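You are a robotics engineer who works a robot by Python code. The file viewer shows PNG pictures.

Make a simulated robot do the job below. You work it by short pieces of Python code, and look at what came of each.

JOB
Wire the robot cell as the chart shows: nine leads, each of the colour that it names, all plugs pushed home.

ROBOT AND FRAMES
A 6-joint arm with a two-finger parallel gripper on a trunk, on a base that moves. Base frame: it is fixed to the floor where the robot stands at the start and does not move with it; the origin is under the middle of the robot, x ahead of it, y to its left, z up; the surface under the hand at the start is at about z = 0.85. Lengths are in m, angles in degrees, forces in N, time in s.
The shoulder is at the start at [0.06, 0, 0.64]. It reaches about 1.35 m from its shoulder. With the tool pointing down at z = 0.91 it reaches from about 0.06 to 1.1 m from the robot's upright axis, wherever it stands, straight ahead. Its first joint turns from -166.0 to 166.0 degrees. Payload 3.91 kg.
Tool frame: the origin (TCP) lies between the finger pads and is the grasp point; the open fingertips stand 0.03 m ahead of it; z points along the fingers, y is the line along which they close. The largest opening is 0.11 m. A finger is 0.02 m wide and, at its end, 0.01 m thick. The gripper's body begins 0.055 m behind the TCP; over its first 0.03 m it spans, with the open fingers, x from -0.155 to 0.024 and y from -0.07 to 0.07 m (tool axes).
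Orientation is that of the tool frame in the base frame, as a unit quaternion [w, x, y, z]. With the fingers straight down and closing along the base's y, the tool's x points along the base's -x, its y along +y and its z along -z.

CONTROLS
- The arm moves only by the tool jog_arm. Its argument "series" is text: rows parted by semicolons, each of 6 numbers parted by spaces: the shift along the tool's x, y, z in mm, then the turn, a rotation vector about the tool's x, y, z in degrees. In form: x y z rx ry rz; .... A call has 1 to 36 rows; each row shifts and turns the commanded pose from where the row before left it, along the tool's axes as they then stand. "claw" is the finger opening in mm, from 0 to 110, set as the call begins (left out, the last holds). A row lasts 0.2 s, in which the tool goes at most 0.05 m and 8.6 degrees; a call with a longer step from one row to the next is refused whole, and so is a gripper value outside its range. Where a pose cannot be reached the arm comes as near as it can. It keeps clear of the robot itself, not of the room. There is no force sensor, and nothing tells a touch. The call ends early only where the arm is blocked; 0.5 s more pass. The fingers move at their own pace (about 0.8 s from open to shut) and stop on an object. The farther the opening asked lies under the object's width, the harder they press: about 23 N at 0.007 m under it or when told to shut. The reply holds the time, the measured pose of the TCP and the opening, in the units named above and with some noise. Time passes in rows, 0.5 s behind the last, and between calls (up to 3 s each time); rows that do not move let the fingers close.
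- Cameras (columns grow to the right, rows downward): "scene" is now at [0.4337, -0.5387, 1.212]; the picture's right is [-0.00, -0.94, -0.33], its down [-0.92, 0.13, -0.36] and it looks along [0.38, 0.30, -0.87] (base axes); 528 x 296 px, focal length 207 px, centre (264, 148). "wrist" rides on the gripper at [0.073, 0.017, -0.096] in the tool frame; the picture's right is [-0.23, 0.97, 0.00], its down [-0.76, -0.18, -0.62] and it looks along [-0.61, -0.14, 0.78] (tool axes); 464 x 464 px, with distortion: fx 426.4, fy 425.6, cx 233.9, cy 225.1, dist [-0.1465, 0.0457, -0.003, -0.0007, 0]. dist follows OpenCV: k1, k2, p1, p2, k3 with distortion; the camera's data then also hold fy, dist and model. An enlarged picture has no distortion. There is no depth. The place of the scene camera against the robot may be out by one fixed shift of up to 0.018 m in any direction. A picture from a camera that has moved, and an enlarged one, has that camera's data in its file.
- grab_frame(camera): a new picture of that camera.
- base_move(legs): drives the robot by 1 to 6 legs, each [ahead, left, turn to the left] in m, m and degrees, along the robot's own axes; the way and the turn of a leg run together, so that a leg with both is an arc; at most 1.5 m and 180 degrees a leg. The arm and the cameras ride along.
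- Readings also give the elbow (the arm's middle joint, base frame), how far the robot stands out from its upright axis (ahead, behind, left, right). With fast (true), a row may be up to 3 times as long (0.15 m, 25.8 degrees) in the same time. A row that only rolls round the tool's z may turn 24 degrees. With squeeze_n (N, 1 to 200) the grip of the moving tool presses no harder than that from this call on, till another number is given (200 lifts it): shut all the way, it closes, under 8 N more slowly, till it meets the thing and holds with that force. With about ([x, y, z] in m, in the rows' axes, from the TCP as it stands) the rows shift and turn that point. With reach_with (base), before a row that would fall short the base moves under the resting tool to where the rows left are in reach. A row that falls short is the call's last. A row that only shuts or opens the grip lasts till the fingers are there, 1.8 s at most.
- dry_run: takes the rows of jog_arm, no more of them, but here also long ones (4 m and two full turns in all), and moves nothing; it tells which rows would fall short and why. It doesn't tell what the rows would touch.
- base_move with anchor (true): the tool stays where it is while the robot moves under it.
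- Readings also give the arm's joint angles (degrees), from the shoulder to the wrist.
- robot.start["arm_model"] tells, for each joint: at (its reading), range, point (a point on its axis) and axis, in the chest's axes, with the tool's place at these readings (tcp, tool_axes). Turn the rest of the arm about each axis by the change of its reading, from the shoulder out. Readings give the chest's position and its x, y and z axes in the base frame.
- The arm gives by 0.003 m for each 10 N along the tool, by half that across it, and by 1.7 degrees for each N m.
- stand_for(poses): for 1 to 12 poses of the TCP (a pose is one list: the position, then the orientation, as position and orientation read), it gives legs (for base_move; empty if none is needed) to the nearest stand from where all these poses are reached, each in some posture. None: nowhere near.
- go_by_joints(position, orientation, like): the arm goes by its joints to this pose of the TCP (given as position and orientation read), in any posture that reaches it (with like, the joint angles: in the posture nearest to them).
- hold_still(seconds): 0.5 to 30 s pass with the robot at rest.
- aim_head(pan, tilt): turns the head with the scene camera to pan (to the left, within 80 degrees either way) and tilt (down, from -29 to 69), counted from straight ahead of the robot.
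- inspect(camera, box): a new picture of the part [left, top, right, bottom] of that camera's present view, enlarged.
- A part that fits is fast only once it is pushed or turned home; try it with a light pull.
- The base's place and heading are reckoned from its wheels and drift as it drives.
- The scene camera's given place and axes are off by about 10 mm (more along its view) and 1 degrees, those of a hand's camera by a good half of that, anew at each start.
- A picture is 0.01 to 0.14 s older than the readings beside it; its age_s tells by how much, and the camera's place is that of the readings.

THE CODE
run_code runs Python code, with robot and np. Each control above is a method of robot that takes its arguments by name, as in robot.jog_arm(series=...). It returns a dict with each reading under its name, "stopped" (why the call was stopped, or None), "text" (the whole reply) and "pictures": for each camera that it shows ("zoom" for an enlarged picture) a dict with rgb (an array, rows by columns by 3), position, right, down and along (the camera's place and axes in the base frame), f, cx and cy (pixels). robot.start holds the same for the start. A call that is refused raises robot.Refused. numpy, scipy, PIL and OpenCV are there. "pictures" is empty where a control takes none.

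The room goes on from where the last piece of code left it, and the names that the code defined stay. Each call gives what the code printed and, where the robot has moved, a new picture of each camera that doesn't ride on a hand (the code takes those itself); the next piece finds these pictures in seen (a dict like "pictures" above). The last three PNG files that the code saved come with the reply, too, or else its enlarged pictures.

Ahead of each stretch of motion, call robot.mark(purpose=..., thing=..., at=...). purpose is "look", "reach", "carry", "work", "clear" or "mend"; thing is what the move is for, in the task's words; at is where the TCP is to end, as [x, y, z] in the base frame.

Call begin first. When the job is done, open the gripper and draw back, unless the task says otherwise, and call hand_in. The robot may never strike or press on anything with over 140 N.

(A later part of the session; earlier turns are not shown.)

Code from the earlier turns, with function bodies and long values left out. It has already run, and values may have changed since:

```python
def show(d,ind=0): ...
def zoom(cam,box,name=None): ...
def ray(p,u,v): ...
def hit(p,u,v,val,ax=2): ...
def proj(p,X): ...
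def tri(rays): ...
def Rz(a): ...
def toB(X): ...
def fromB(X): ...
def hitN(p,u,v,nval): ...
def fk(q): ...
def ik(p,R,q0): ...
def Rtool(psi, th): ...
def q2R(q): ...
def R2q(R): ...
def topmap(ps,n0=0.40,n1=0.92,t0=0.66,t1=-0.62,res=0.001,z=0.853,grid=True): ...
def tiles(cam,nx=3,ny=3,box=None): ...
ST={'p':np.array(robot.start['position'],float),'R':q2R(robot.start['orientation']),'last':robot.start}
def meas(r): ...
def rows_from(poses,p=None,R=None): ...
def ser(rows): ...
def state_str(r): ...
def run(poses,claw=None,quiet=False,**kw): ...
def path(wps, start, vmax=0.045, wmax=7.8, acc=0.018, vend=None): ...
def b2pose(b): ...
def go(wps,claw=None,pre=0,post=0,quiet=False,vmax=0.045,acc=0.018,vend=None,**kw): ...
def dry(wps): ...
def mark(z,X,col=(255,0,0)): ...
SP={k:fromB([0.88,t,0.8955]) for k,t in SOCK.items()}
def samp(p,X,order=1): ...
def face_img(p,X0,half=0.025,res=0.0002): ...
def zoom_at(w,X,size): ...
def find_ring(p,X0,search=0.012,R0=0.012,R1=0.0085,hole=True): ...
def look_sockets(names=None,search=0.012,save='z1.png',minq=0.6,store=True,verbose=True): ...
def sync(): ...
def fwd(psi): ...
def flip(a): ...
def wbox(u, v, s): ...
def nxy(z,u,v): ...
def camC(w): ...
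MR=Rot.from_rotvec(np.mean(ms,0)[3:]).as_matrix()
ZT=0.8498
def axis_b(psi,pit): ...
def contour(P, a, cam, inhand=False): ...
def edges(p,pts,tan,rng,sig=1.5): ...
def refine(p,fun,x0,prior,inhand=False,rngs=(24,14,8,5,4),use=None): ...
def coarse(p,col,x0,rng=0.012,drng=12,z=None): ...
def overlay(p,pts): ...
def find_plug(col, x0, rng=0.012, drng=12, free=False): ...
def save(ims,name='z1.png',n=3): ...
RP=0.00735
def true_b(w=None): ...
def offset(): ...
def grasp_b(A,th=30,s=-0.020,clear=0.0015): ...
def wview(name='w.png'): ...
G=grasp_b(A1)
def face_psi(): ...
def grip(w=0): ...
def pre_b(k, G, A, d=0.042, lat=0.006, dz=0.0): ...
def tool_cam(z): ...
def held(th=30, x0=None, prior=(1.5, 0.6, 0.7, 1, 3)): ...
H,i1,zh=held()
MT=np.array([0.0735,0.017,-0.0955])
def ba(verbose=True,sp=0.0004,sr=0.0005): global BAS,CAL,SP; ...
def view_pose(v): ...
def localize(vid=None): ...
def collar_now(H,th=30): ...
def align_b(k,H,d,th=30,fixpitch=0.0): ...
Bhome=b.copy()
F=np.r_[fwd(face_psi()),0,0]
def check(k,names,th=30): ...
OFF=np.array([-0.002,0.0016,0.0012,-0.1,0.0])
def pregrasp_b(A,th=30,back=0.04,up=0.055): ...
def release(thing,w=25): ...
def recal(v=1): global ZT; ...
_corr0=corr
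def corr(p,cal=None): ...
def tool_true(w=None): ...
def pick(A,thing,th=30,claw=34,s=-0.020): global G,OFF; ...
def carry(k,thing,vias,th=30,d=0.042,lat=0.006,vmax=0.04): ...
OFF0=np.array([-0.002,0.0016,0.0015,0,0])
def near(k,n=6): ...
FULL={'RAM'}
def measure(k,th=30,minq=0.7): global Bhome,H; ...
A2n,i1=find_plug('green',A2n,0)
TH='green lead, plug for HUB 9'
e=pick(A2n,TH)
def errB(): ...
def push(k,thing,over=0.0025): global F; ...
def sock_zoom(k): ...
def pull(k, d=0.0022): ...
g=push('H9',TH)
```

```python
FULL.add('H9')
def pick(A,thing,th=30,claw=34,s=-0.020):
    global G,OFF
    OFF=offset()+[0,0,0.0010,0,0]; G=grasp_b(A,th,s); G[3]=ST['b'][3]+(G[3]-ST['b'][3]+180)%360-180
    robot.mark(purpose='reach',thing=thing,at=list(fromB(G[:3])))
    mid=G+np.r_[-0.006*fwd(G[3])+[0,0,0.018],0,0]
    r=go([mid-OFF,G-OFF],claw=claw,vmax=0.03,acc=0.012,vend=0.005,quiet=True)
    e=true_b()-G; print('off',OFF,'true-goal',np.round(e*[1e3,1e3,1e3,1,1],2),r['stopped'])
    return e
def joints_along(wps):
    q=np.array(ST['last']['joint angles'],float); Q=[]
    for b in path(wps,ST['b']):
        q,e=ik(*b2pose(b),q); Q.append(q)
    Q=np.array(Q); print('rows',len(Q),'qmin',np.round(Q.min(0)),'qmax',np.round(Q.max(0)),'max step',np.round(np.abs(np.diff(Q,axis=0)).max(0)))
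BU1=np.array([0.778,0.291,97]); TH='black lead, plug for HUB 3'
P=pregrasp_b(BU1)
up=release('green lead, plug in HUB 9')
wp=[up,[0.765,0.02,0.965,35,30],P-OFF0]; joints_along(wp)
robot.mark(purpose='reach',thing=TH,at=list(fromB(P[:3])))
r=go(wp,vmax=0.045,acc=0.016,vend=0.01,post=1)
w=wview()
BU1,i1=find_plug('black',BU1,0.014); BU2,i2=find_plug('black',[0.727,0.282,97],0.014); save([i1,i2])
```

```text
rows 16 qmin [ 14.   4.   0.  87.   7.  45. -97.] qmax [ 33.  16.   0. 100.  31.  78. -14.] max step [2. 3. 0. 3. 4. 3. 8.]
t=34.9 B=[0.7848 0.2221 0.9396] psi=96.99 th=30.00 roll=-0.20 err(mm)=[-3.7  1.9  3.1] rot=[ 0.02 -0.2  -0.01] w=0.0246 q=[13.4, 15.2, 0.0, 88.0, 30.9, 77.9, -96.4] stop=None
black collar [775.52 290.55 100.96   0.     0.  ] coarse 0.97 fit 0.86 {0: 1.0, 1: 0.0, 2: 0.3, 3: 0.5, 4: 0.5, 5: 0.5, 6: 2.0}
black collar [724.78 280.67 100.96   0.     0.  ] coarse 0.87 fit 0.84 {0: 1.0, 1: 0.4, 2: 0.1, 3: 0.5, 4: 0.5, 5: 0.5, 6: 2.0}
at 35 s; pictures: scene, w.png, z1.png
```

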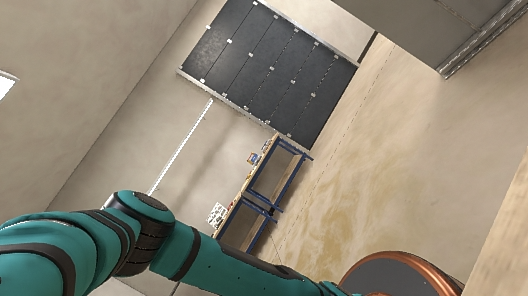

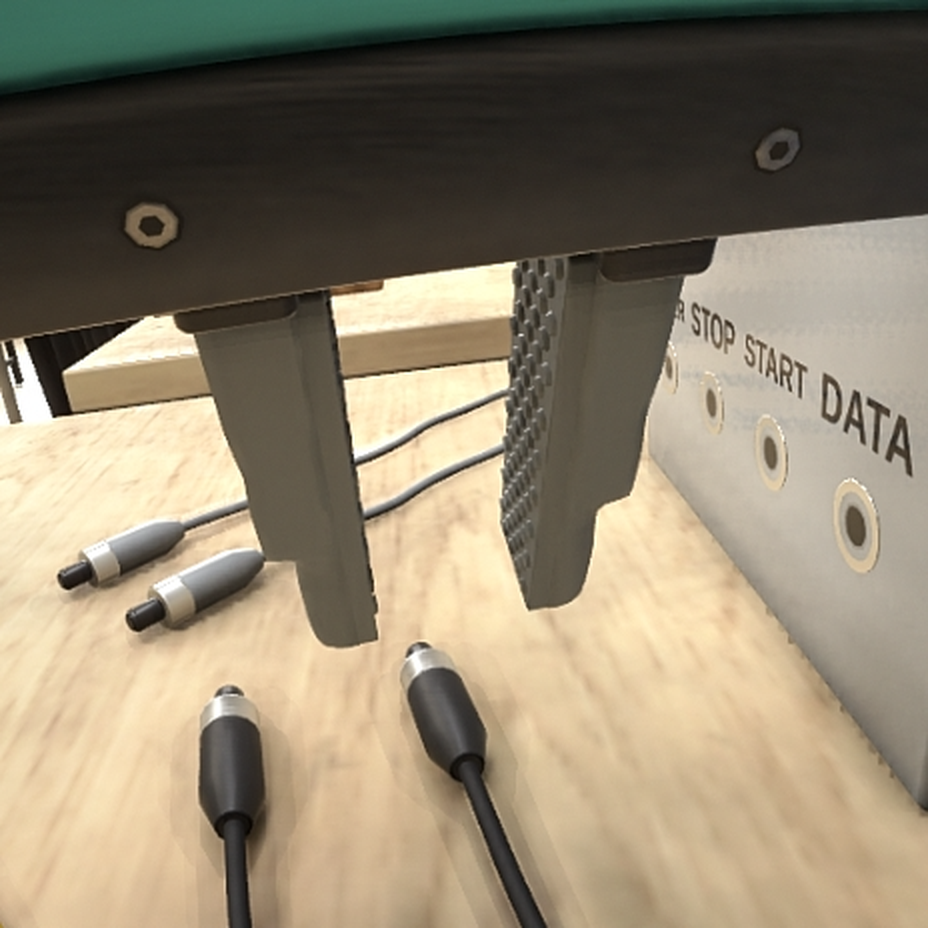

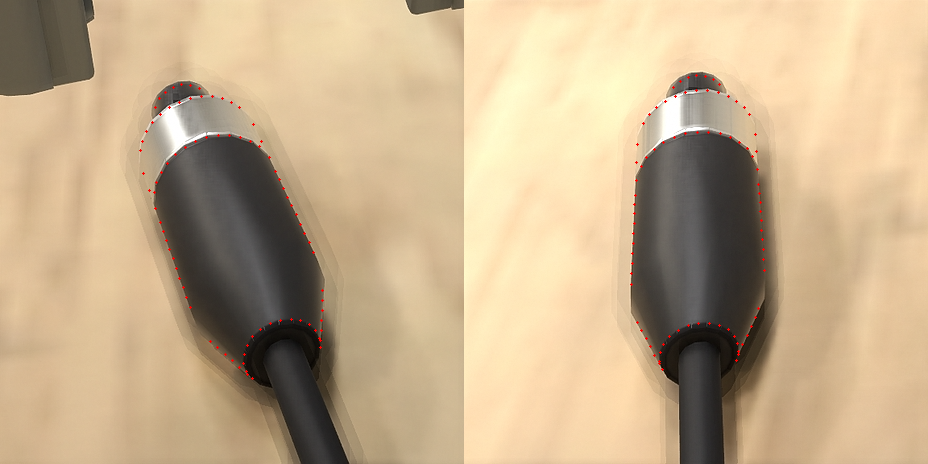

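```python
o=look_sockets(search=0.008,names=['DATA','START','STOP'],minq=0.8,save='z3.png')
wc=corr(w)
def px(u,v,w=None,z=None): 
    w=corr(robot.grab_frame(camera='wrist')['pictures']['wrist']) if w is None else w
    return toB(hit(w,464-u/2,464-v/2,ZT+RP if z is None else z))
def guess(tip,back,w=None):
    a=px(*tip,w); b=px(*back,w); d=a-b; ps=np.degrees(np.arctan2(d[1],d[0])); c=b+0.0393*fwd(ps); print('guess',np.round(c[:2],4),round(ps,1),'len',round(np.linalg.norm(d),4)); return np.array([c[0],c[1],ps])
GL1=guess((128,622),(262,558)); GL2=guess((58,580),(184,527))
GL1,i1=find_plug('grey',GL1,0.005); GL2,i2=find_plug('grey',GL2,0.005); save([i1,i2],'z3.png')
recal(2)
BU1,i1=find_plug('black',BU1,0)
e=pick(BU1,TH)
assert np.abs(e[:3]).max()<0.003
r=grip(0)
r=carry('H3',TH,[ST['b']+[-0.004,-0.008,0.028,-5,0],[0.772,0.16,0.93,45,30]])
measure('H3')
```

```text
START [ 8.73 -2.04] 10.52 7.84 1.01 dep 0.223
STOP [11.64 -1.98] 10.5 7.82 0.98 dep 0.266
guess [0.6908 0.3465] -137.4 len 0.052
guess [0.6535 0.3842] -138.2 len 0.0524
grey collar [ 689.67  344.7  -135.27    0.     -0.  ] coarse 0.56 fit 0.87 {0: 0.5, 1: 0.4, 2: 0.5, 3: 0.5, 4: 0.5, 6: 1.0}
grey collar [ 651.53  379.89 -146.97    0.      0.  ] coarse 0.55 fit 0.93 {0: 0.6, 1: 0.8, 2: 1.0, 3: 0.0, 4: 0.6, 6: 0.1}
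dt [-4.06   -1.2986 -7.4003] [0.2572 0.8727 0.6459] dr mrad [-4.286   7.6305 -7.4656] [0.8902 1.2228 0.7777]
n,yaw,z,slope,R [873.9016   6.9814 899.3206  -0.3401  10.402 ] [0.5596 1.1951 0.9823 0.7099 0.021 ] seam [ 9.7799  4.4624 29.4855]
cost 23.738090446199813 123 1.693489809012392
{'POWER': 0.4092, 'STOP': 0.3606, 'START': 0.3119, 'DATA': 0.2633, 'GUARD': -0.2035, 'PEDAL': -0.2516, 'RAM': -0.2998, 'COIL': -0.382, 'LAMP': -0.4672, 'H1': 0.1683, 'H2': 0.1323, 'H3': 0.0962, 'H4': 0.0601, 'H5': 0.024, 'H6': -0.012, 'H7': -0.0481, 'H8': -0.0842, 'H9': -0.1203}
[[ 0.7669  0.4689 -0.4261 -0.0498  0.1636 -0.8467]
 [ 0.6191  0.3743 -0.2294  0.0658  0.0501  0.4752]
 [ 0.4712 -0.2076 -0.403   0.1184 -0.248  -0.1887]
 [-0.5151 -0.7447 -0.6611  0.1209 -0.1124  0.3049]
 [ 0.2513 -0.095   0.6201 -0.0621 -0.029  -0.0376]]
black collar [775.53 290.32 100.98   0.     0.  ] coarse 1.0 fit 0.86 {0: 1.0, 1: 0.0, 2: 0.5, 3: 0.5, 4: 0.5, 5: 0.5, 6: 2.0}
off [-0.0036  0.0021  0.0031 -0.1227  0.1265] true-goal [ 1.68 -0.05  0.02 -0.07 -0.29] None
t=38.0 B=[0.7843 0.2604 0.8805] psi=100.88 th=29.77 roll=0.17 err(mm)=[-0.5  1.3  0.7] rot=[-0.13  0.15 -0.22] w=0.0138 q=[10.4, 17.3, 0.0, 91.0, 31.1, 74.2, -99.7] stop=None
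t=41.9 B=[0.8022 0.1035 0.9252] psi=-0.24 th=30.30 roll=0.02 err(mm)=[-2.7  2.4  2.3] rot=[ 0.02 -0.3   0.16] w=0.0138 q=[13.7, 6.0, 0.0, 101.4, -5.7, 42.4, 10.7] stop=None
H3 [-1.07  1.03] 10.4 7.74 0.83 dep 0.206
H2 [-0.99  1.08] 10.43 7.74 0.55 dep 0.201
H4 [-0.72  1.02] 10.94 8.39 0.17 dep 0.211
H1 [-0.98  1.14] 10.41 7.72 1.01 dep 0.197
H5 [-1.39  0.91] 10.5 7.76 1.01 dep 0.216
H6 [-1.6   0.87] 10.53 7.78 1.01 dep 0.221
held [ 29.27   0.33 -23.7    0.33   0.99] 0.95 {0: 0.5, 3: 0.5, 4: 0.4, 5: 0.1, 6: 0.0}
localize 4 shift [ 0.64  1.08 -1.22] res 1.8
collar-socket mm [-42.54   7.95   1.11] yaw 0.17 pitch 0.05
at 42 s; pictures: scene, z3.png, z2.png, z1.png
```

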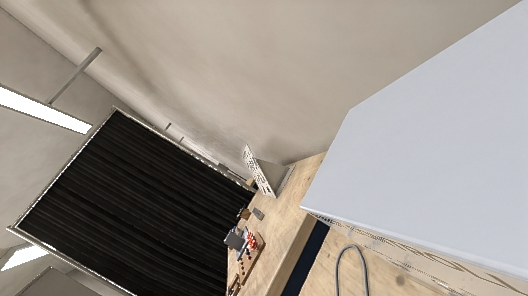

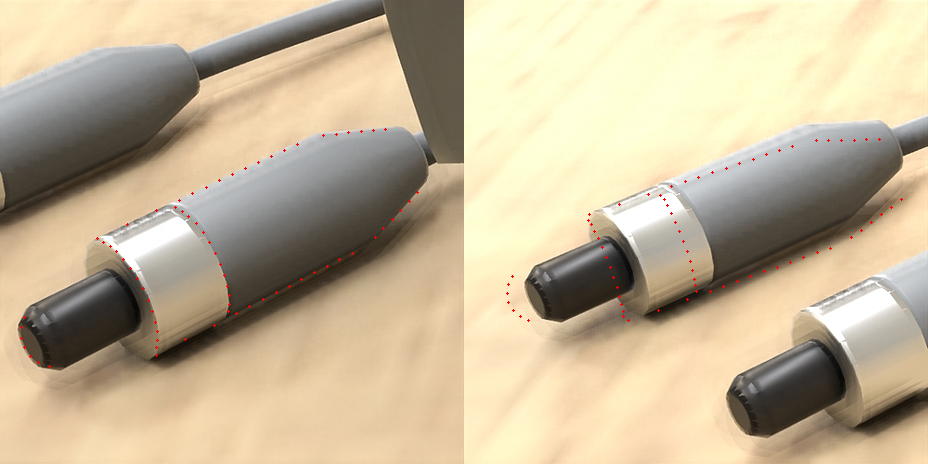

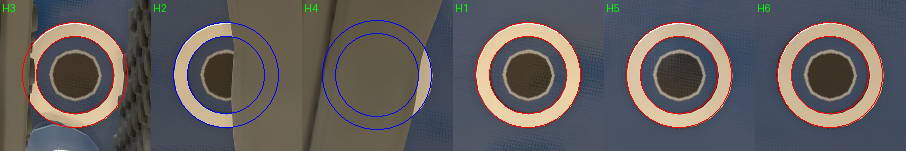

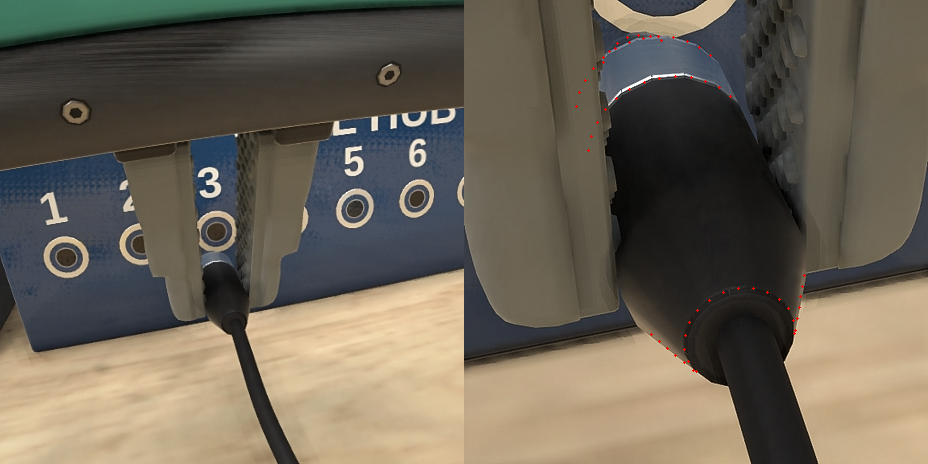

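```python
def seat(k,thing,over=0.0038):
    g=push(k,thing,over)
    if -7<g<-2.0: return pull(k)
    save([sock_zoom(k),flip(robot.grab_frame(camera='wrist')['pictures']['wrist']['rgb'])],'z3.png'); print('no pull yet')
seat('H3',TH)
```

```text
t=43.9 B=[0.8436 0.0952 0.9247] psi=-0.18 th=29.09 roll=0.02 err(mm)=[-7.6  2.3  2.5] rot=[0.03 0.91 0.4 ] w=0.0138 q=[14.9, 10.2, 0.0, 96.0, -4.2, 44.7, 8.5] stop=None
give mm [-4.9 -0.   0.2]
t=45.0 B=[0.8424 0.0955 0.9241] psi=-0.04 th=30.25 roll=0.32 err(mm)=[-1.   2.6  1.9] rot=[ 0.32 -0.25  0.53] w=0.0138 q=[14.9, 9.7, 0.0, 96.9, -4.3, 43.3, 8.6] stop=None
pulled 7.8 TCP moved -1.2
at 45 s; pictures: scene, z3.png
```

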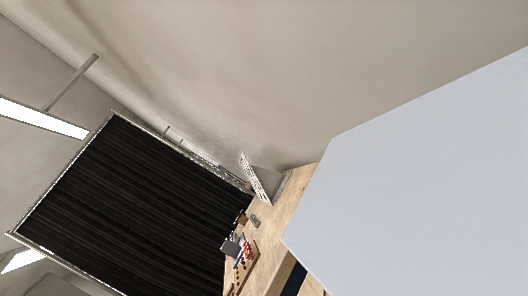

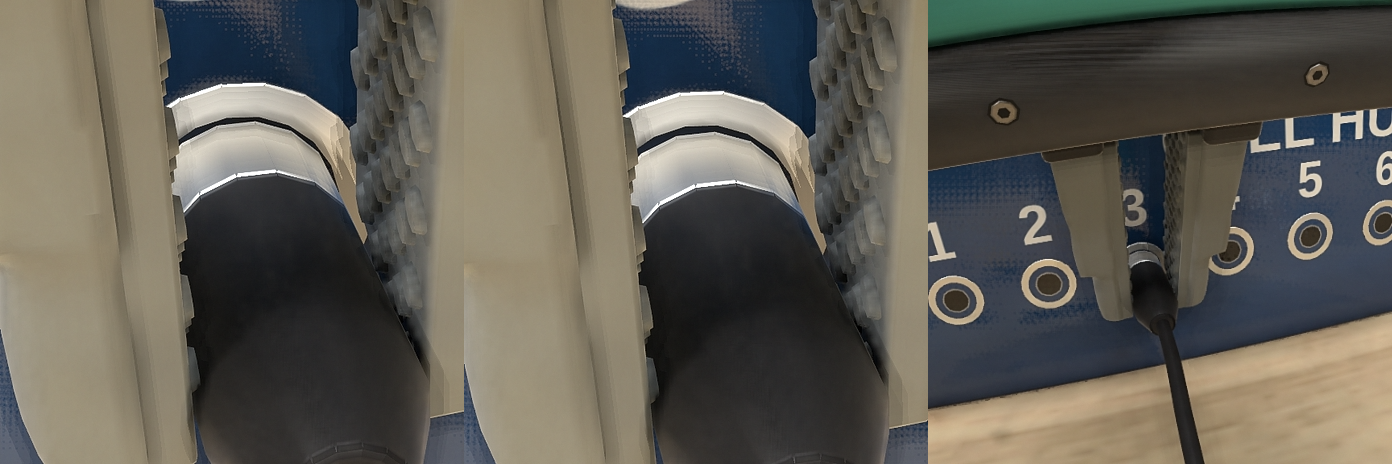

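```python
z0=sock_zoom('H3')
r=go([ST['b']-0.002*F],vmax=0.003,acc=0.004)
save([z0,sock_zoom('H3')],'z3.png')
```

```text
t=45.6 B=[0.8421 0.0955 0.9238] psi=0.16 th=30.50 roll=0.19 err(mm)=[0.7 2.5 1.6] rot=[ 0.19 -0.5   0.73] w=0.0138 q=[14.9, 9.5, 0.0, 97.2, -4.3, 42.7, 8.6] stop=None
at 46 s; pictures: scene, z3.png
```

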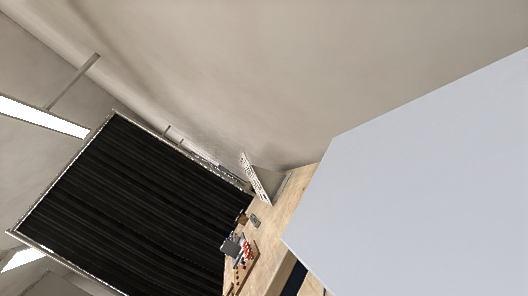

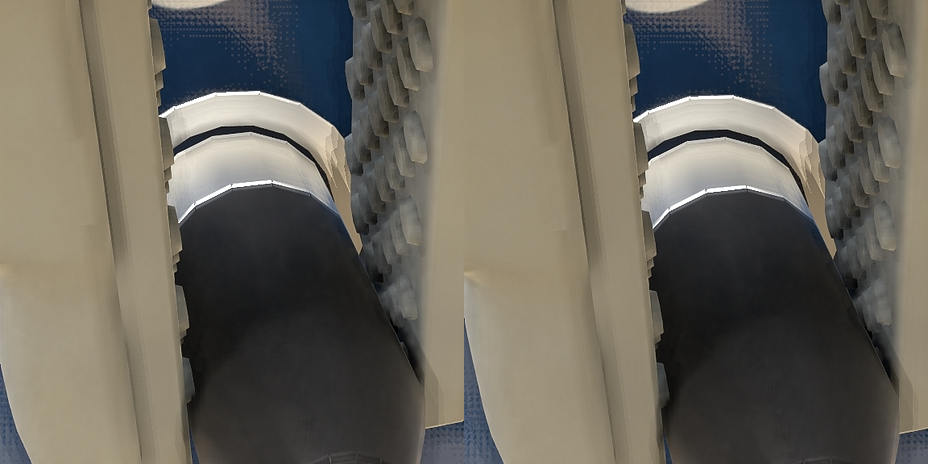

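```python
FULL.add('H3')
def pull(k,d=0.0014):
    z0=sock_zoom(k); n0=toB(meas(ST['last'])[0])[0]; back=max(0,-errB()[0])*1e-3+d
    r=go([ST['b']-back*F],vmax=0.003,acc=0.004,post=0)
    dn=(toB(meas(ST['last'])[0])[0]-n0)*1e3; print('pulled',round(back*1e3,1),'TCP moved',round(dn,1),'err',errB())
    save([z0,sock_zoom(k),flip(robot.grab_frame(camera='wrist')['pictures']['wrist']['rgb'])],'z3.png'); return dn
def pick(A,thing,th=30,claw=34,s=-0.020):
    global G,OFF
    OFF=offset()+[0,0,0.0004,0,0]; G=grasp_b(A,th,s); G[3]=ST['b'][3]+(G[3]-ST['b'][3]+180)%360-180
    robot.mark(purpose='reach',thing=thing,at=list(fromB(G[:3])))
    mid=G+np.r_[-0.006*fwd(G[3])+[0,0,0.018],0,0]
    r=go([mid-OFF,G-OFF],claw=claw,vmax=0.03,acc=0.012,vend=0.005,quiet=True)
    e=true_b()-G; print('off',OFF,'true-goal',np.round(e*[1e3,1e3,1e3,1,1],2),r['stopped'])
    return e
TH='black lead, plug for ROBOT POWER'
P=pregrasp_b(BU2,back=0.045,up=0.06)
up=release('black lead, plug in HUB 3')
wp=[up,[0.775,0.14,0.96,35,30],P-OFF0]; joints_along(wp)
robot.mark(purpose='reach',thing=TH,at=list(fromB(P[:3])))
r=go(wp,vmax=0.045,acc=0.016,vend=0.01,post=1)
w=wview()
```

```text
rows 17 qmin [  14.    5.    0.   92.   -5.   44. -101.] qmax [16. 12.  0. 99. 31. 80.  9.] max step [ 0.  2.  0.  2.  5.  4. 10.]
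t=50.2 B=[0.738  0.2069 0.9435] psi=100.96 th=29.96 roll=-0.17 err(mm)=[-3.   1.2  2.1] rot=[-0.01 -0.17  0.  ] w=0.0249 q=[14.2, 11.1, 0.0, 93.0, 30.6, 79.6, -101.0] stop=None
at 50 s; pictures: scene, w.png
```

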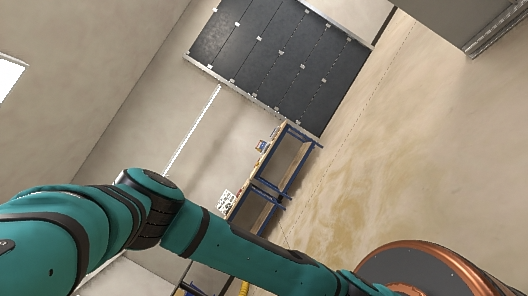

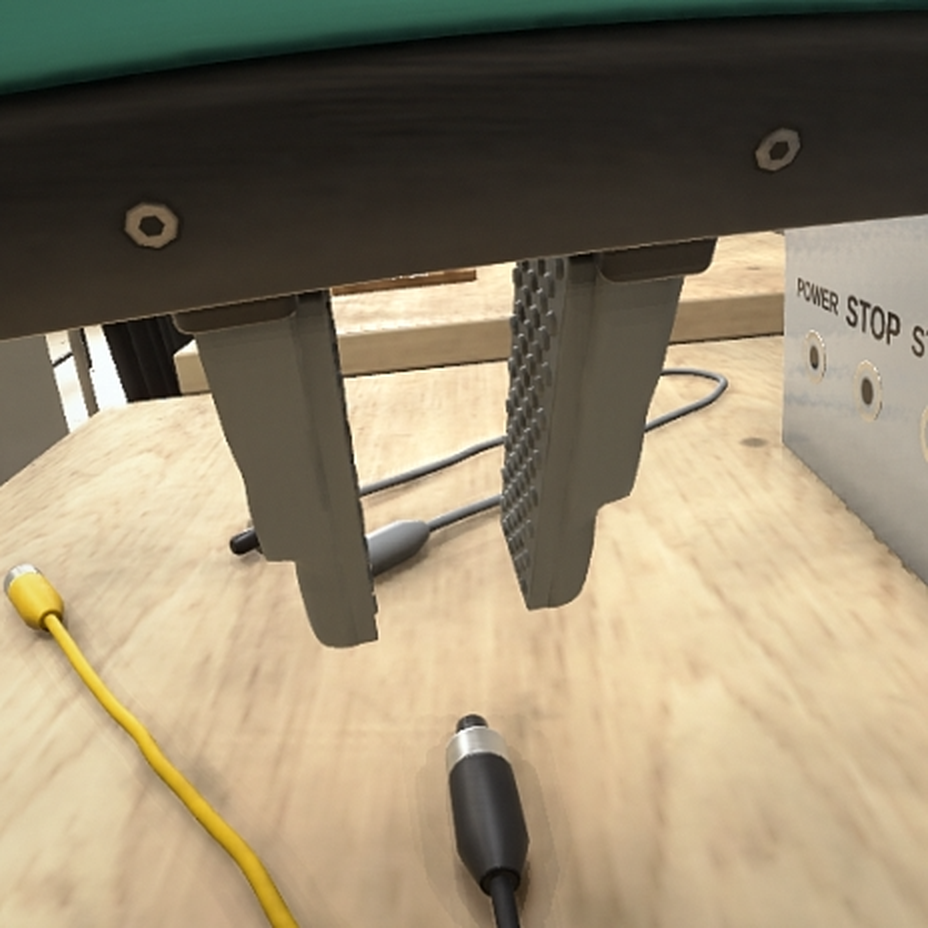

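```python
o=look_sockets(search=0.005,names=['POWER','STOP'],minq=0.8,save='z3.png')
BU2=guess((470,718),(500,880)); BU2,i1=find_plug('black',BU2,0.006); save([i1],'z3.png')
e=pick(BU2,TH)
assert np.abs(e[:3]).max()<0.003
r=grip(0)
r=carry('POWER',TH,[ST['b']+[0.004,0.006,0.028,-5,0],[0.775,0.32,0.928,50,30]])
measure('POWER')
```

```text
POWER [ 1.68 -0.33] 10.48 7.82 1.0 dep 0.327
STOP [ 1.05 -0.15] 10.46 7.81 1.01 dep 0.282
guess [0.7354 0.247 ] 96.1 len 0.0523
black collar [735.37 246.97  96.05   0.     0.  ] coarse 0.9 fit 0.84 {0: 0.5, 1: 0.5, 2: 0.3, 3: 0.5, 4: 0.5, 5: 1.2, 6: 2.0}
off [-0.0031  0.0012  0.0026  0.0977  0.0937] true-goal [-0.59  1.84 -1.18  0.23 -0.24] None
t=52.4 B=[0.7374 0.2192 0.8816] psi=96.25 th=29.77 roll=-0.12 err(mm)=[-4.2  3.   1.3] rot=[-0.12 -0.13  0.3 ] w=0.0136 q=[13.2, 11.8, 0.0, 98.6, 31.7, 71.3, -99.3] stop=None
t=56.4 B=[0.804  0.4163 0.9239] psi=-0.24 th=29.95 roll=-0.04 err(mm)=[-3.1  2.2  1.1] rot=[-0.04  0.05  0.16] w=0.0135 q=[-10.4, 16.1, 0.0, 88.2, -19.6, 50.9, 40.7] stop=None
POWER [-2.82  0.45] 10.42 7.78 0.86 dep 0.207
STOP [-2.56  0.39] 10.44 7.78 0.71 dep 0.213
START [-2.22  0.35] 10.46 7.8 1.01 dep 0.219
held [ 26.77   0.12 -23.46  -0.05   0.2 ] 1.0 {0: 0.5, 3: 0.5, 4: 0.4, 5: 0.0, 6: 0.0}
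localize 3 shift [-0.84  2.85 -0.08] res 2.1
collar-socket mm [-47.51   9.56   1.27] yaw 0.29 pitch -1.05
at 56 s; pictures: scene, z3.png, z2.png, z1.png
```

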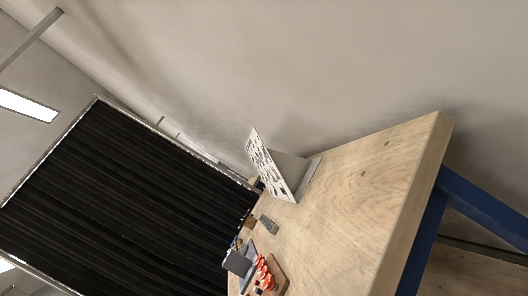

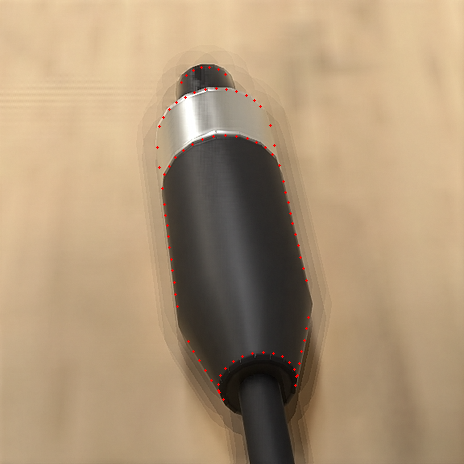

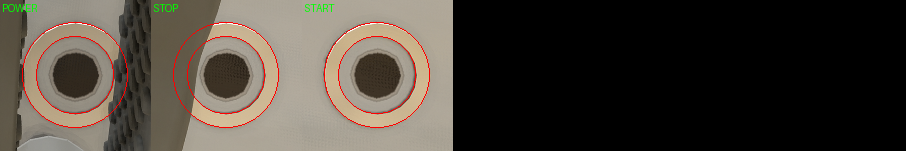

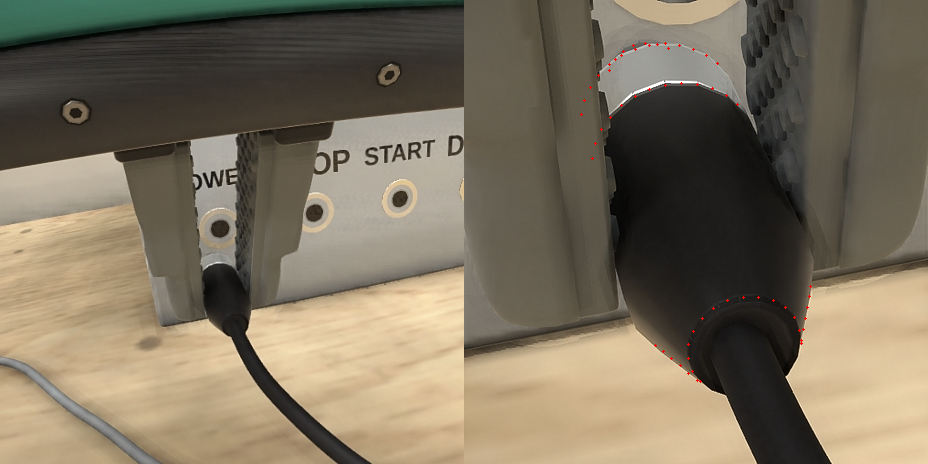

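```python
recal(2)
Bhome=align_b('POWER',H,0.0)
seat('POWER',TH,over=0.0032)
```

```text
dt [-4.1418 -1.433  -7.5417] [0.2229 0.874  0.5494] dr mrad [-4.7292  8.0482 -7.4292] [0.813  0.9288 0.5763]
n,yaw,z,slope,R [873.1507   6.1341 899.8092   0.3055  10.3818] [0.3562 0.8648 0.9598 0.5259 0.015 ] seam [ 9.8782  4.485  29.4976]
cost 34.3367288800331 150 1.6618978824677402
{'POWER': 0.4068, 'STOP': 0.3586, 'START': 0.3105, 'DATA': 0.2623, 'GUARD': -0.2036, 'PEDAL': -0.2516, 'RAM': -0.2997, 'COIL': -0.3818, 'LAMP': -0.467, 'H1': 0.1673, 'H2': 0.1314, 'H3': 0.0955, 'H4': 0.0595, 'H5': 0.0235, 'H6': -0.0126, 'H7': -0.0486, 'H8': -0.0846, 'H9': -0.1206}
[[-0.5929 -1.0742 -0.4296  0.11   -0.1427  0.4573]
 [-0.1704 -0.177   0.7596 -0.0228 -0.0044 -0.0288]
 [ 0.4714  0.1782 -0.9041  0.034   0.1893 -0.6357]
 [ 0.2838 -0.1424 -0.0656 -0.0294 -0.1978  0.0644]
 [-0.1548  0.2505  0.013  -0.014   0.     -0.1525]]
localize 3 shift [-0.12  0.24  0.01] res 0.7
collar-socket mm [-45.67   9.43   0.61] yaw 0.24 pitch -1.05
t=58.4 B=[0.8478 0.4061 0.9247] psi=-0.88 th=29.20 roll=-0.26 err(mm)=[-8.1  1.6  2.1] rot=[-0.25  0.8  -0.24] w=0.0136 q=[-8.2, 19.9, 0.0, 82.7, -18.1, 52.8, 37.8] stop=None
give mm [-5.1 -0.6  1. ]
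t=59.5 B=[0.8479 0.4059 0.9239] psi=-0.62 th=30.33 roll=0.01 err(mm)=[1.6 1.4 1.3] rot=[ 0.   -0.33  0.02] w=0.0136 q=[-8.4, 19.2, 0.0, 83.8, -18.8, 51.3, 38.5] stop=None
pulled 9.5 TCP moved 0.2 err [1.5649 1.3835 1.2997]
at 60 s; pictures: scene, z3.png
```

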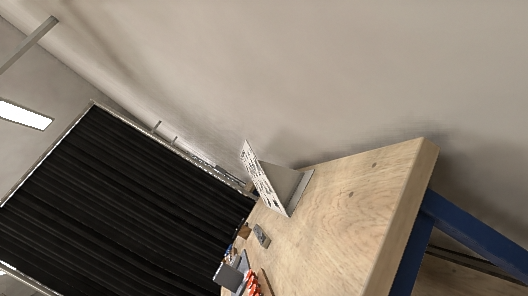

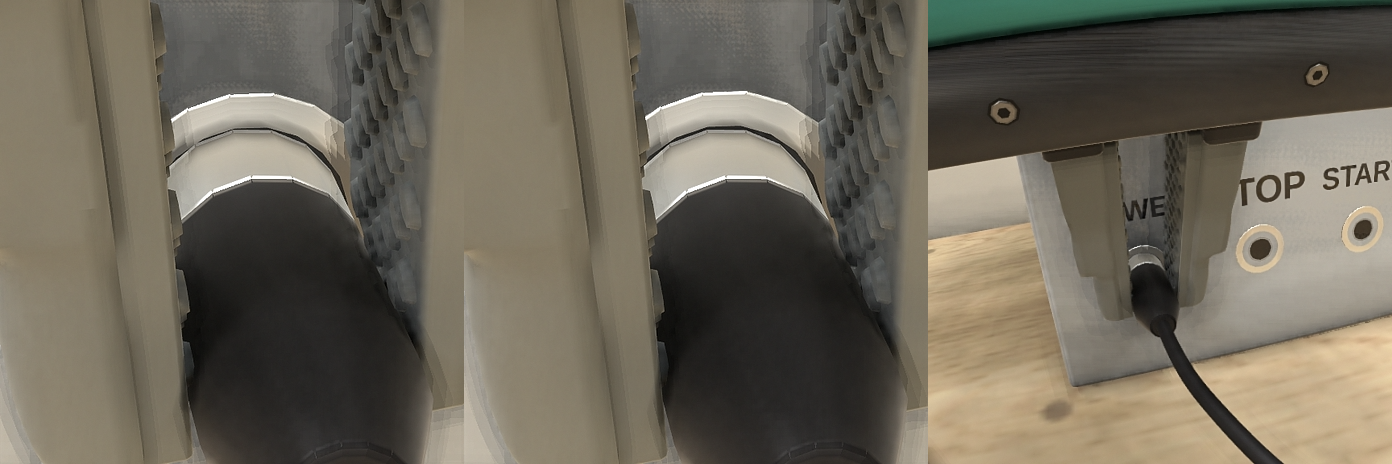

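```python
FULL.add('POWER')
_pull=pull
def pull(k,d=0.0007): return _pull(k,d)
TH='grey lead, plug for ROBOT START'
GL1=np.array([0.6897,0.3447,-135.3]); GL2=np.array([0.6535,0.3842,-137.0])
def skew(A,dpsi,s=-0.020):
    # same grip point, hand turned by dpsi against the plug
    g=np.array([A[0],A[1],0])+s*fwd(A[2]); c=g-s*fwd(A[2]+dpsi); return np.array([c[0],c[1],A[2]+dpsi])
P=pregrasp_b(skew(GL1,10),back=0.035,up=0.055)
wp=[ST['b']+[-0.014,0,0.03,0,0],[0.77,0.40,0.965,-45,30],P-OFF0]; joints_along(wp+[grasp_b(skew(GL1,10))])
up=release('black lead, plug in ROBOT POWER')
robot.mark(purpose='reach',thing=TH,at=list(fromB(P[:3])))
r=go(wp,vmax=0.045,acc=0.016,vend=0.01,post=1)
w=wview()
GL1,i1=find_plug('grey',GL1,0.008); GL2,i2=find_plug('grey',GL2,0.008); save([i1,i2])
```

```text
rows 21 qmin [-14.  17.   0.  68. -30.  52.  38.] qmax [ -8.  28.   0.  84. -12. 110. 157.] max step [ 1.  2.  0.  6.  4.  4. 10.]
t=65.5 B=[0.7294 0.3964 0.9427] psi=-118.57 th=29.87 roll=-0.01 err(mm)=[-2.4  2.8  5.8] rot=[ 0.11 -0.06  6.73] w=0.0245 q=[-11.8, 26.4, 0.0, 71.1, -14.6, 108.4, 149.9] stop=None
grey collar [ 689.56  346.87 -134.9     0.      0.  ] coarse 0.94 fit 0.77 {0: 1.2, 1: 0.4, 2: 0.1, 3: 0.7, 4: 0.4, 5: 2.3, 6: 1.7}
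grey collar [ 653.05  383.35 -135.      0.      0.  ] coarse 0.93 fit 0.81 {0: 0.6, 1: 0.1, 2: 0.1, 3: 0.8, 4: 0.4, 5: 2.0, 6: 1.8}
at 65 s; pictures: scene, w.png, z1.png
```

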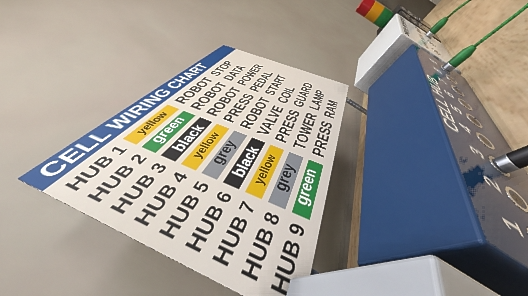

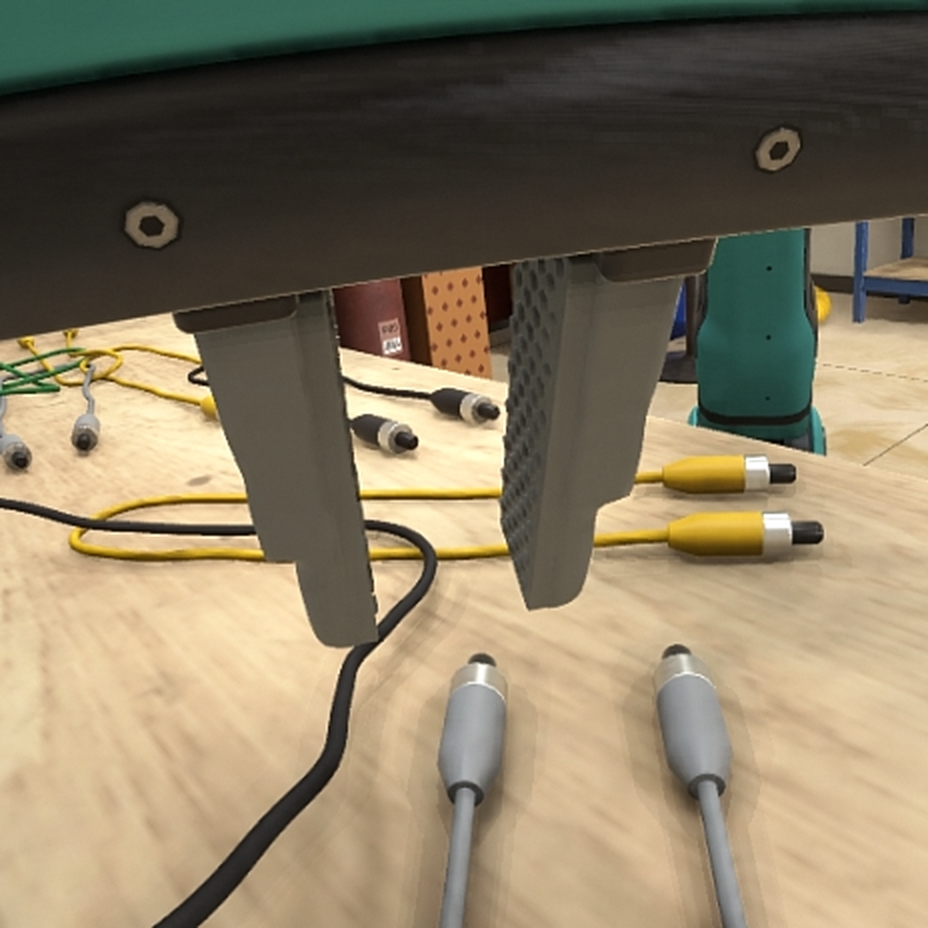

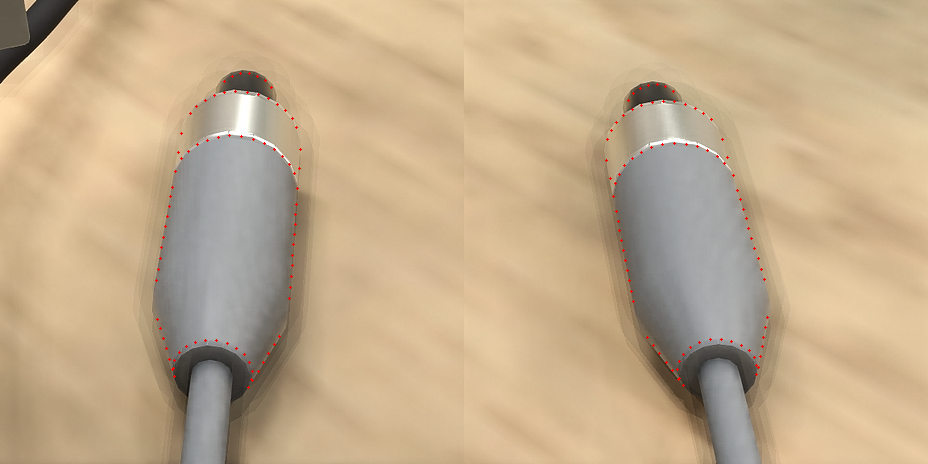

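```python
print(ST['last']['text'])
print(robot.dry_run(series='0 0 0 0 0 0')['text'])
for dps in (0,7,12,18):
    b=ST['b']+[-0.02,-0.028,-0.055,dps,0]
    print(dps,robot.dry_run(series=ser(rows_from([b2pose(b)])))['text'])
```

```text
time: 65.5
position: [0.823, 0.1087, 0.9427]
orientation: [0.089, 0.907, 0.334, -0.242]
grip_width: 0.0245
joint angles: [-11.8, 26.4, 0.0, 71.1, -14.6, 108.4, 149.9]
elbow: [0.3607, 0.0651, 1.1522]
out of reach, approached as far as the arm can: row 19 (row 19: the arm would meet the robot's body; short by 0.002 m and 3.0 degrees)
joints allow a turn about the tool's z of: [0.0, -290.0]
robot x, y, heading: [0.0026, -0.0, -0.1]
stands out: [0.959, 0.304, 0.305, 0.305]
chest position: [0.0628, 0.0006, 0.6401]
chest axes: [[1.0, 0.0, -0.0051], [0.0, 1.0, -0.0008], [0.0051, 0.0008, 1.0]]
head pan, tilt: [80.0, -10.0]
every row is in reach
0 every row is in reach
7 every row is in reach
12 every row is in reach
18 every row is in reach
at 65 s; pictures: scene
```

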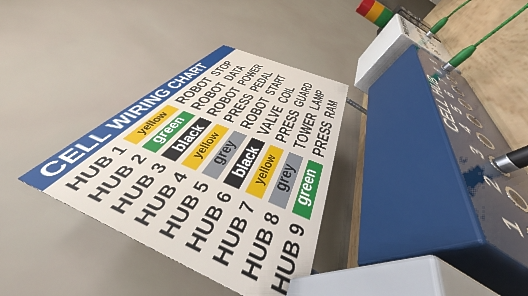

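```python
def resync():
    p,R=meas(ST['last']); w=robot.grab_frame(camera='wrist')['pictures']['wrist']; R=camC(w)@MR.T
    b=true_b(w)-np.r_[OFF0[:3],0,0]; ST['b']=b; ST['p']=fromB(b[:3]); ST['R']=R; print('resync',b)
resync()
_run=run
def run(poses,claw=None,quiet=False,**kw):
    r=_run(poses,claw=claw,quiet=quiet,**kw)
    for l in r['text'].split('\n'):
        if 'reach' in l or 'short' in l or 'block' in l: print('!!!',l); raise RuntimeError(l)
    if r['stopped']: raise RuntimeError(r['stopped'])
    return r
def drywp(wps):
    bs=path(wps,ST['b']); t=robot.dry_run(series=ser(rows_from([b2pose(b) for b in bs])[:36]))['text']; return t
for d in (15,12,9,5,0):
    print(d,drywp([grasp_b(skew(GL1,d))]))
```

```text
resync [   0.7308    0.3946    0.9409 -118.5815   29.8651]
15 every row is in reach
12 every row is in reach
9 every row is in reach
5 would fall short: row 1, 2, 3, 4 (row 1: the arm would meet the robot's body; short by 0.007 m and 1.0 degrees; no clear posture reaches the last pose from here; it does with the base 0.1 m ahead and 0.0 to the left; it does with the tool turned by [13.0, -5.0, -5.0] degrees about the base axes; with reach_with the robot looks for a place from which the rows are in reach)
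0 would fall short: row 1, 2, 3, 4, 5 (row 1: the arm would meet the robot's body; short by 0.005 m and 1.0 degrees; no clear posture reaches the last pose from here; it does with the base 0.1 m ahead and 0.0 to the left; it does with the tool turned by [13.0, -6.0, -5.0] degrees about the base axes; with reach_with the robot looks for a place from which the rows are in reach)
at 65 s; pictures: scene
```

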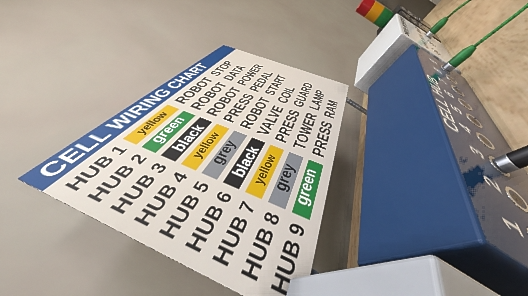

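```python
GL1,i1=find_plug('grey',GL1,0)
e=pick(skew(GL1,13),TH,claw=29,s=-0.021)
print(state_str(ST['last']))
w=wview()
```

```text
grey collar [ 689.54  346.84 -134.9     0.      0.  ] coarse 1.0 fit 0.79 {0: 1.3, 1: 0.4, 2: 0.1, 3: 0.6, 4: 0.4, 5: 2.2, 6: 1.5}
off [-0.002   0.0016  0.0019  0.      0.    ] true-goal [-0.91 -1.32  0.17 -0.06  0.2 ] None
t=67.3 B=[0.7087 0.3693 0.8839] psi=-121.80 th=30.21 roll=-0.02 err(mm)=[-2.6  0.8  2.4] rot=[-0.17  0.12  0.1 ] w=0.0285 q=[-10.7, 24.1, 0.0, 80.8, -13.3, 102.0, 153.9] stop=None
at 67 s; pictures: scene, w.png
```

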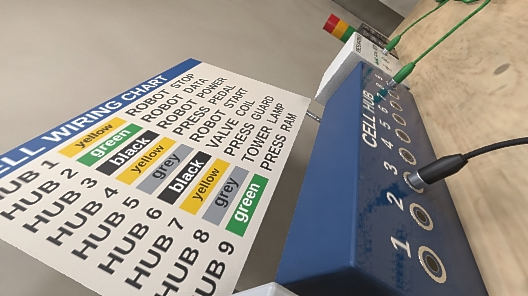

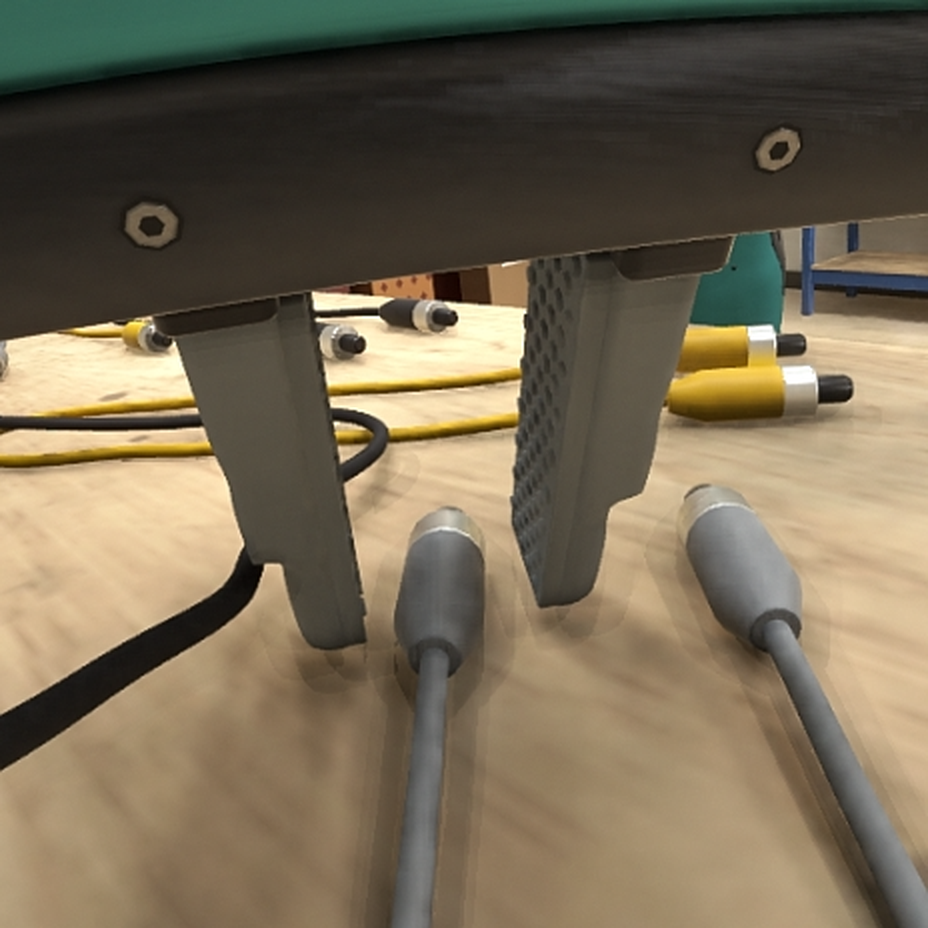

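```python
r=grip(0)
vias=[ST['b']+[0.002,-0.004,0.028,10,0],[0.745,0.325,0.932,-55,30]]
print(drywp(vias))
r=carry('START',TH,vias)
measure('START')
```

```text
t=67.8 B=[0.7087 0.3694 0.8838] psi=-121.87 th=30.25 roll=0.12 err(mm)=[-2.6  0.9  2.3] rot=[-0.28  0.03  0.03] w=0.0137 q=[-10.7, 24.2, 0.0, 80.8, -13.3, 102.1, 153.9] stop=None
every row is in reach
t=72.4 B=[0.8049 0.3175 0.9259] psi=-0.25 th=29.73 roll=-0.09 err(mm)=[-0.5  2.2  2.4] rot=[-0.08  0.27  0.1 ] w=0.0139 q=[-3.7, 11.9, 0.0, 93.8, -16.5, 47.9, 33.3] stop=None
START [-1.05  0.75] 10.34 7.73 0.89 dep 0.205
STOP [-1.36  0.74] 10.35 7.72 1.01 dep 0.198
DATA [-0.98  0.77] 10.37 7.71 0.64 dep 0.211
held [ 30.65   0.46 -25.92   1.29   0.79] 0.98 {0: 0.8, 3: 0.3, 4: 0.2, 5: 0.3, 6: 0.0}
localize 2 shift [-0.94  1.21 -0.41] res 0.4
collar-socket mm [-40.79   7.71  -0.12] yaw 0.61 pitch -0.72
at 73 s; pictures: scene, z2.png, z1.png
```

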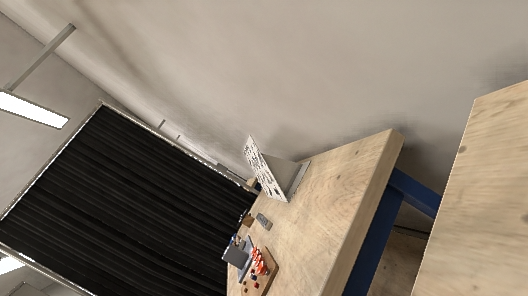

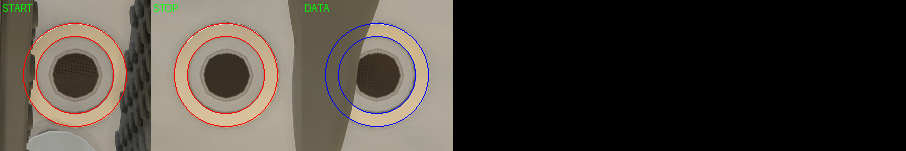

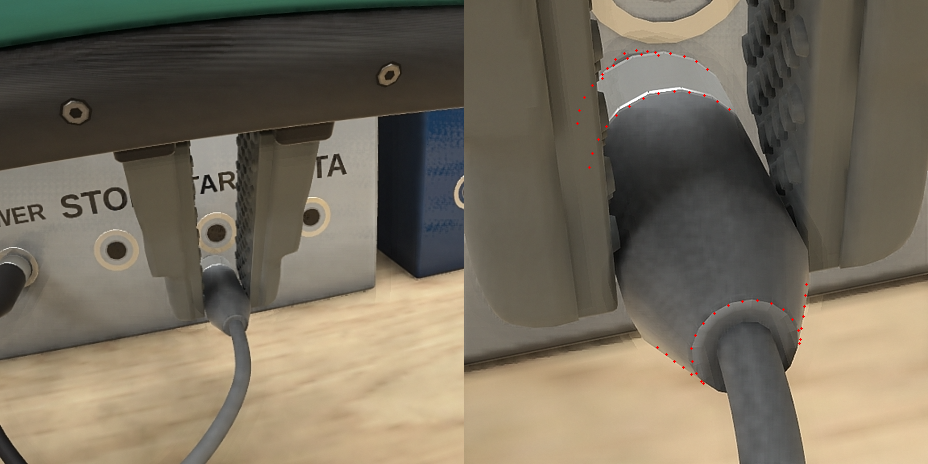

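```python
seat('START',TH,over=0.0040)
```

```text
t=75.6 B=[0.8439 0.3107 0.926 ] psi=-0.85 th=29.64 roll=-0.07 err(mm)=[-6.2  3.   1.9] rot=[-0.06  0.36  0.11] w=0.0139 q=[-1.9, 15.3, 0.0, 89.1, -15.4, 49.0, 31.1] stop=None
give mm [-5.7  0.8 -0.4]
t=76.6 B=[0.844  0.3105 0.9255] psi=-0.75 th=30.35 roll=-0.07 err(mm)=[0.8 2.8 1.4] rot=[-0.08 -0.35  0.2 ] w=0.0139 q=[-1.9, 14.9, 0.0, 89.7, -15.9, 48.0, 31.5] stop=None
pulled 6.9 TCP moved 0.1 err [0.7715 2.7952 1.4469]
at 77 s; pictures: scene, z3.png
```

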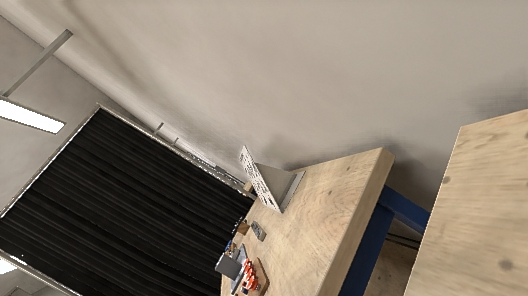

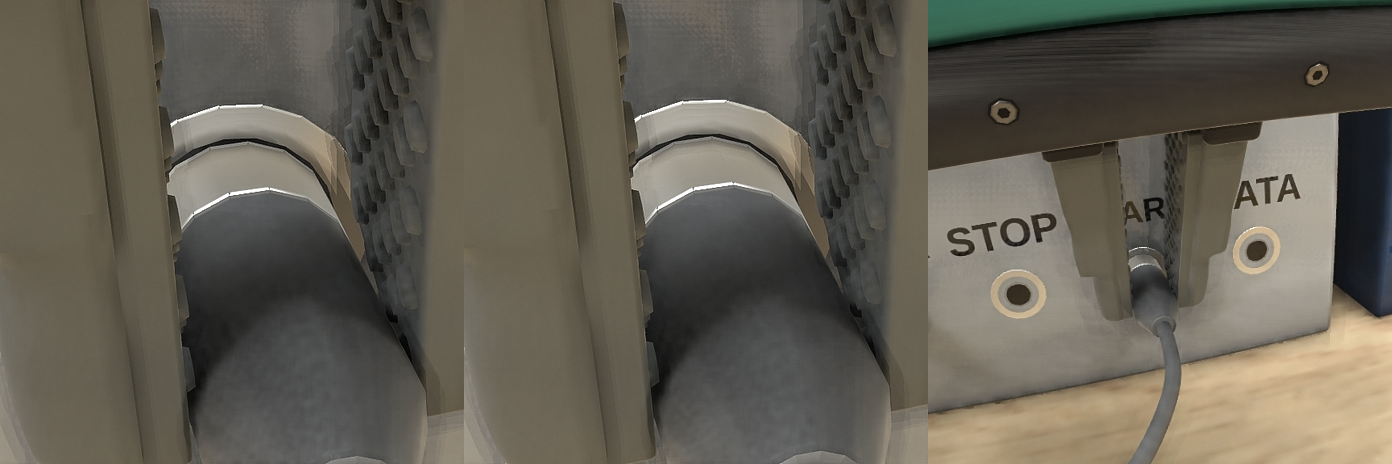

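```python
FULL.add('START')
def goto_pre(P,vias,old,thing,w=25):
    wp=[ST['b']+[-0.014,0,0.03,0,0]]+list(vias)+[P-OFF0]; joints_along(wp)
    t=drywp(wp); print(t)
    if 'every row' not in t: return None
    release(old,w)
    robot.mark(purpose='reach',thing=thing,at=list(fromB(P[:3])))
    r=go(wp,vmax=0.045,acc=0.016,vend=0.01,post=1)
    return wview()
TH='grey lead, plug for HUB 5'
w=goto_pre(pregrasp_b(skew(GL2,18),back=0.035,up=0.055),[[0.755,0.37,0.96,-45,30]],'grey lead, plug in ROBOT START',TH)
```

```text
rows 19 qmin [-16.  13.   0.  73. -31.  49.  31.] qmax [ -2.  26.   0.  90. -13. 108. 153.] max step [ 2.  1.  0.  1.  5.  5. 10.]
every row is in reach
t=82.4 B=[0.6894 0.437  0.9404] psi=-115.42 th=30.05 roll=0.23 err(mm)=[-0.1  1.2  3.5] rot=[-0.14 -0.18  1.58] w=0.0249 q=[-15.9, 25.0, 0.0, 73.5, -14.4, 107.7, 151.2] stop=None
at 82 s; pictures: scene, w.png
```

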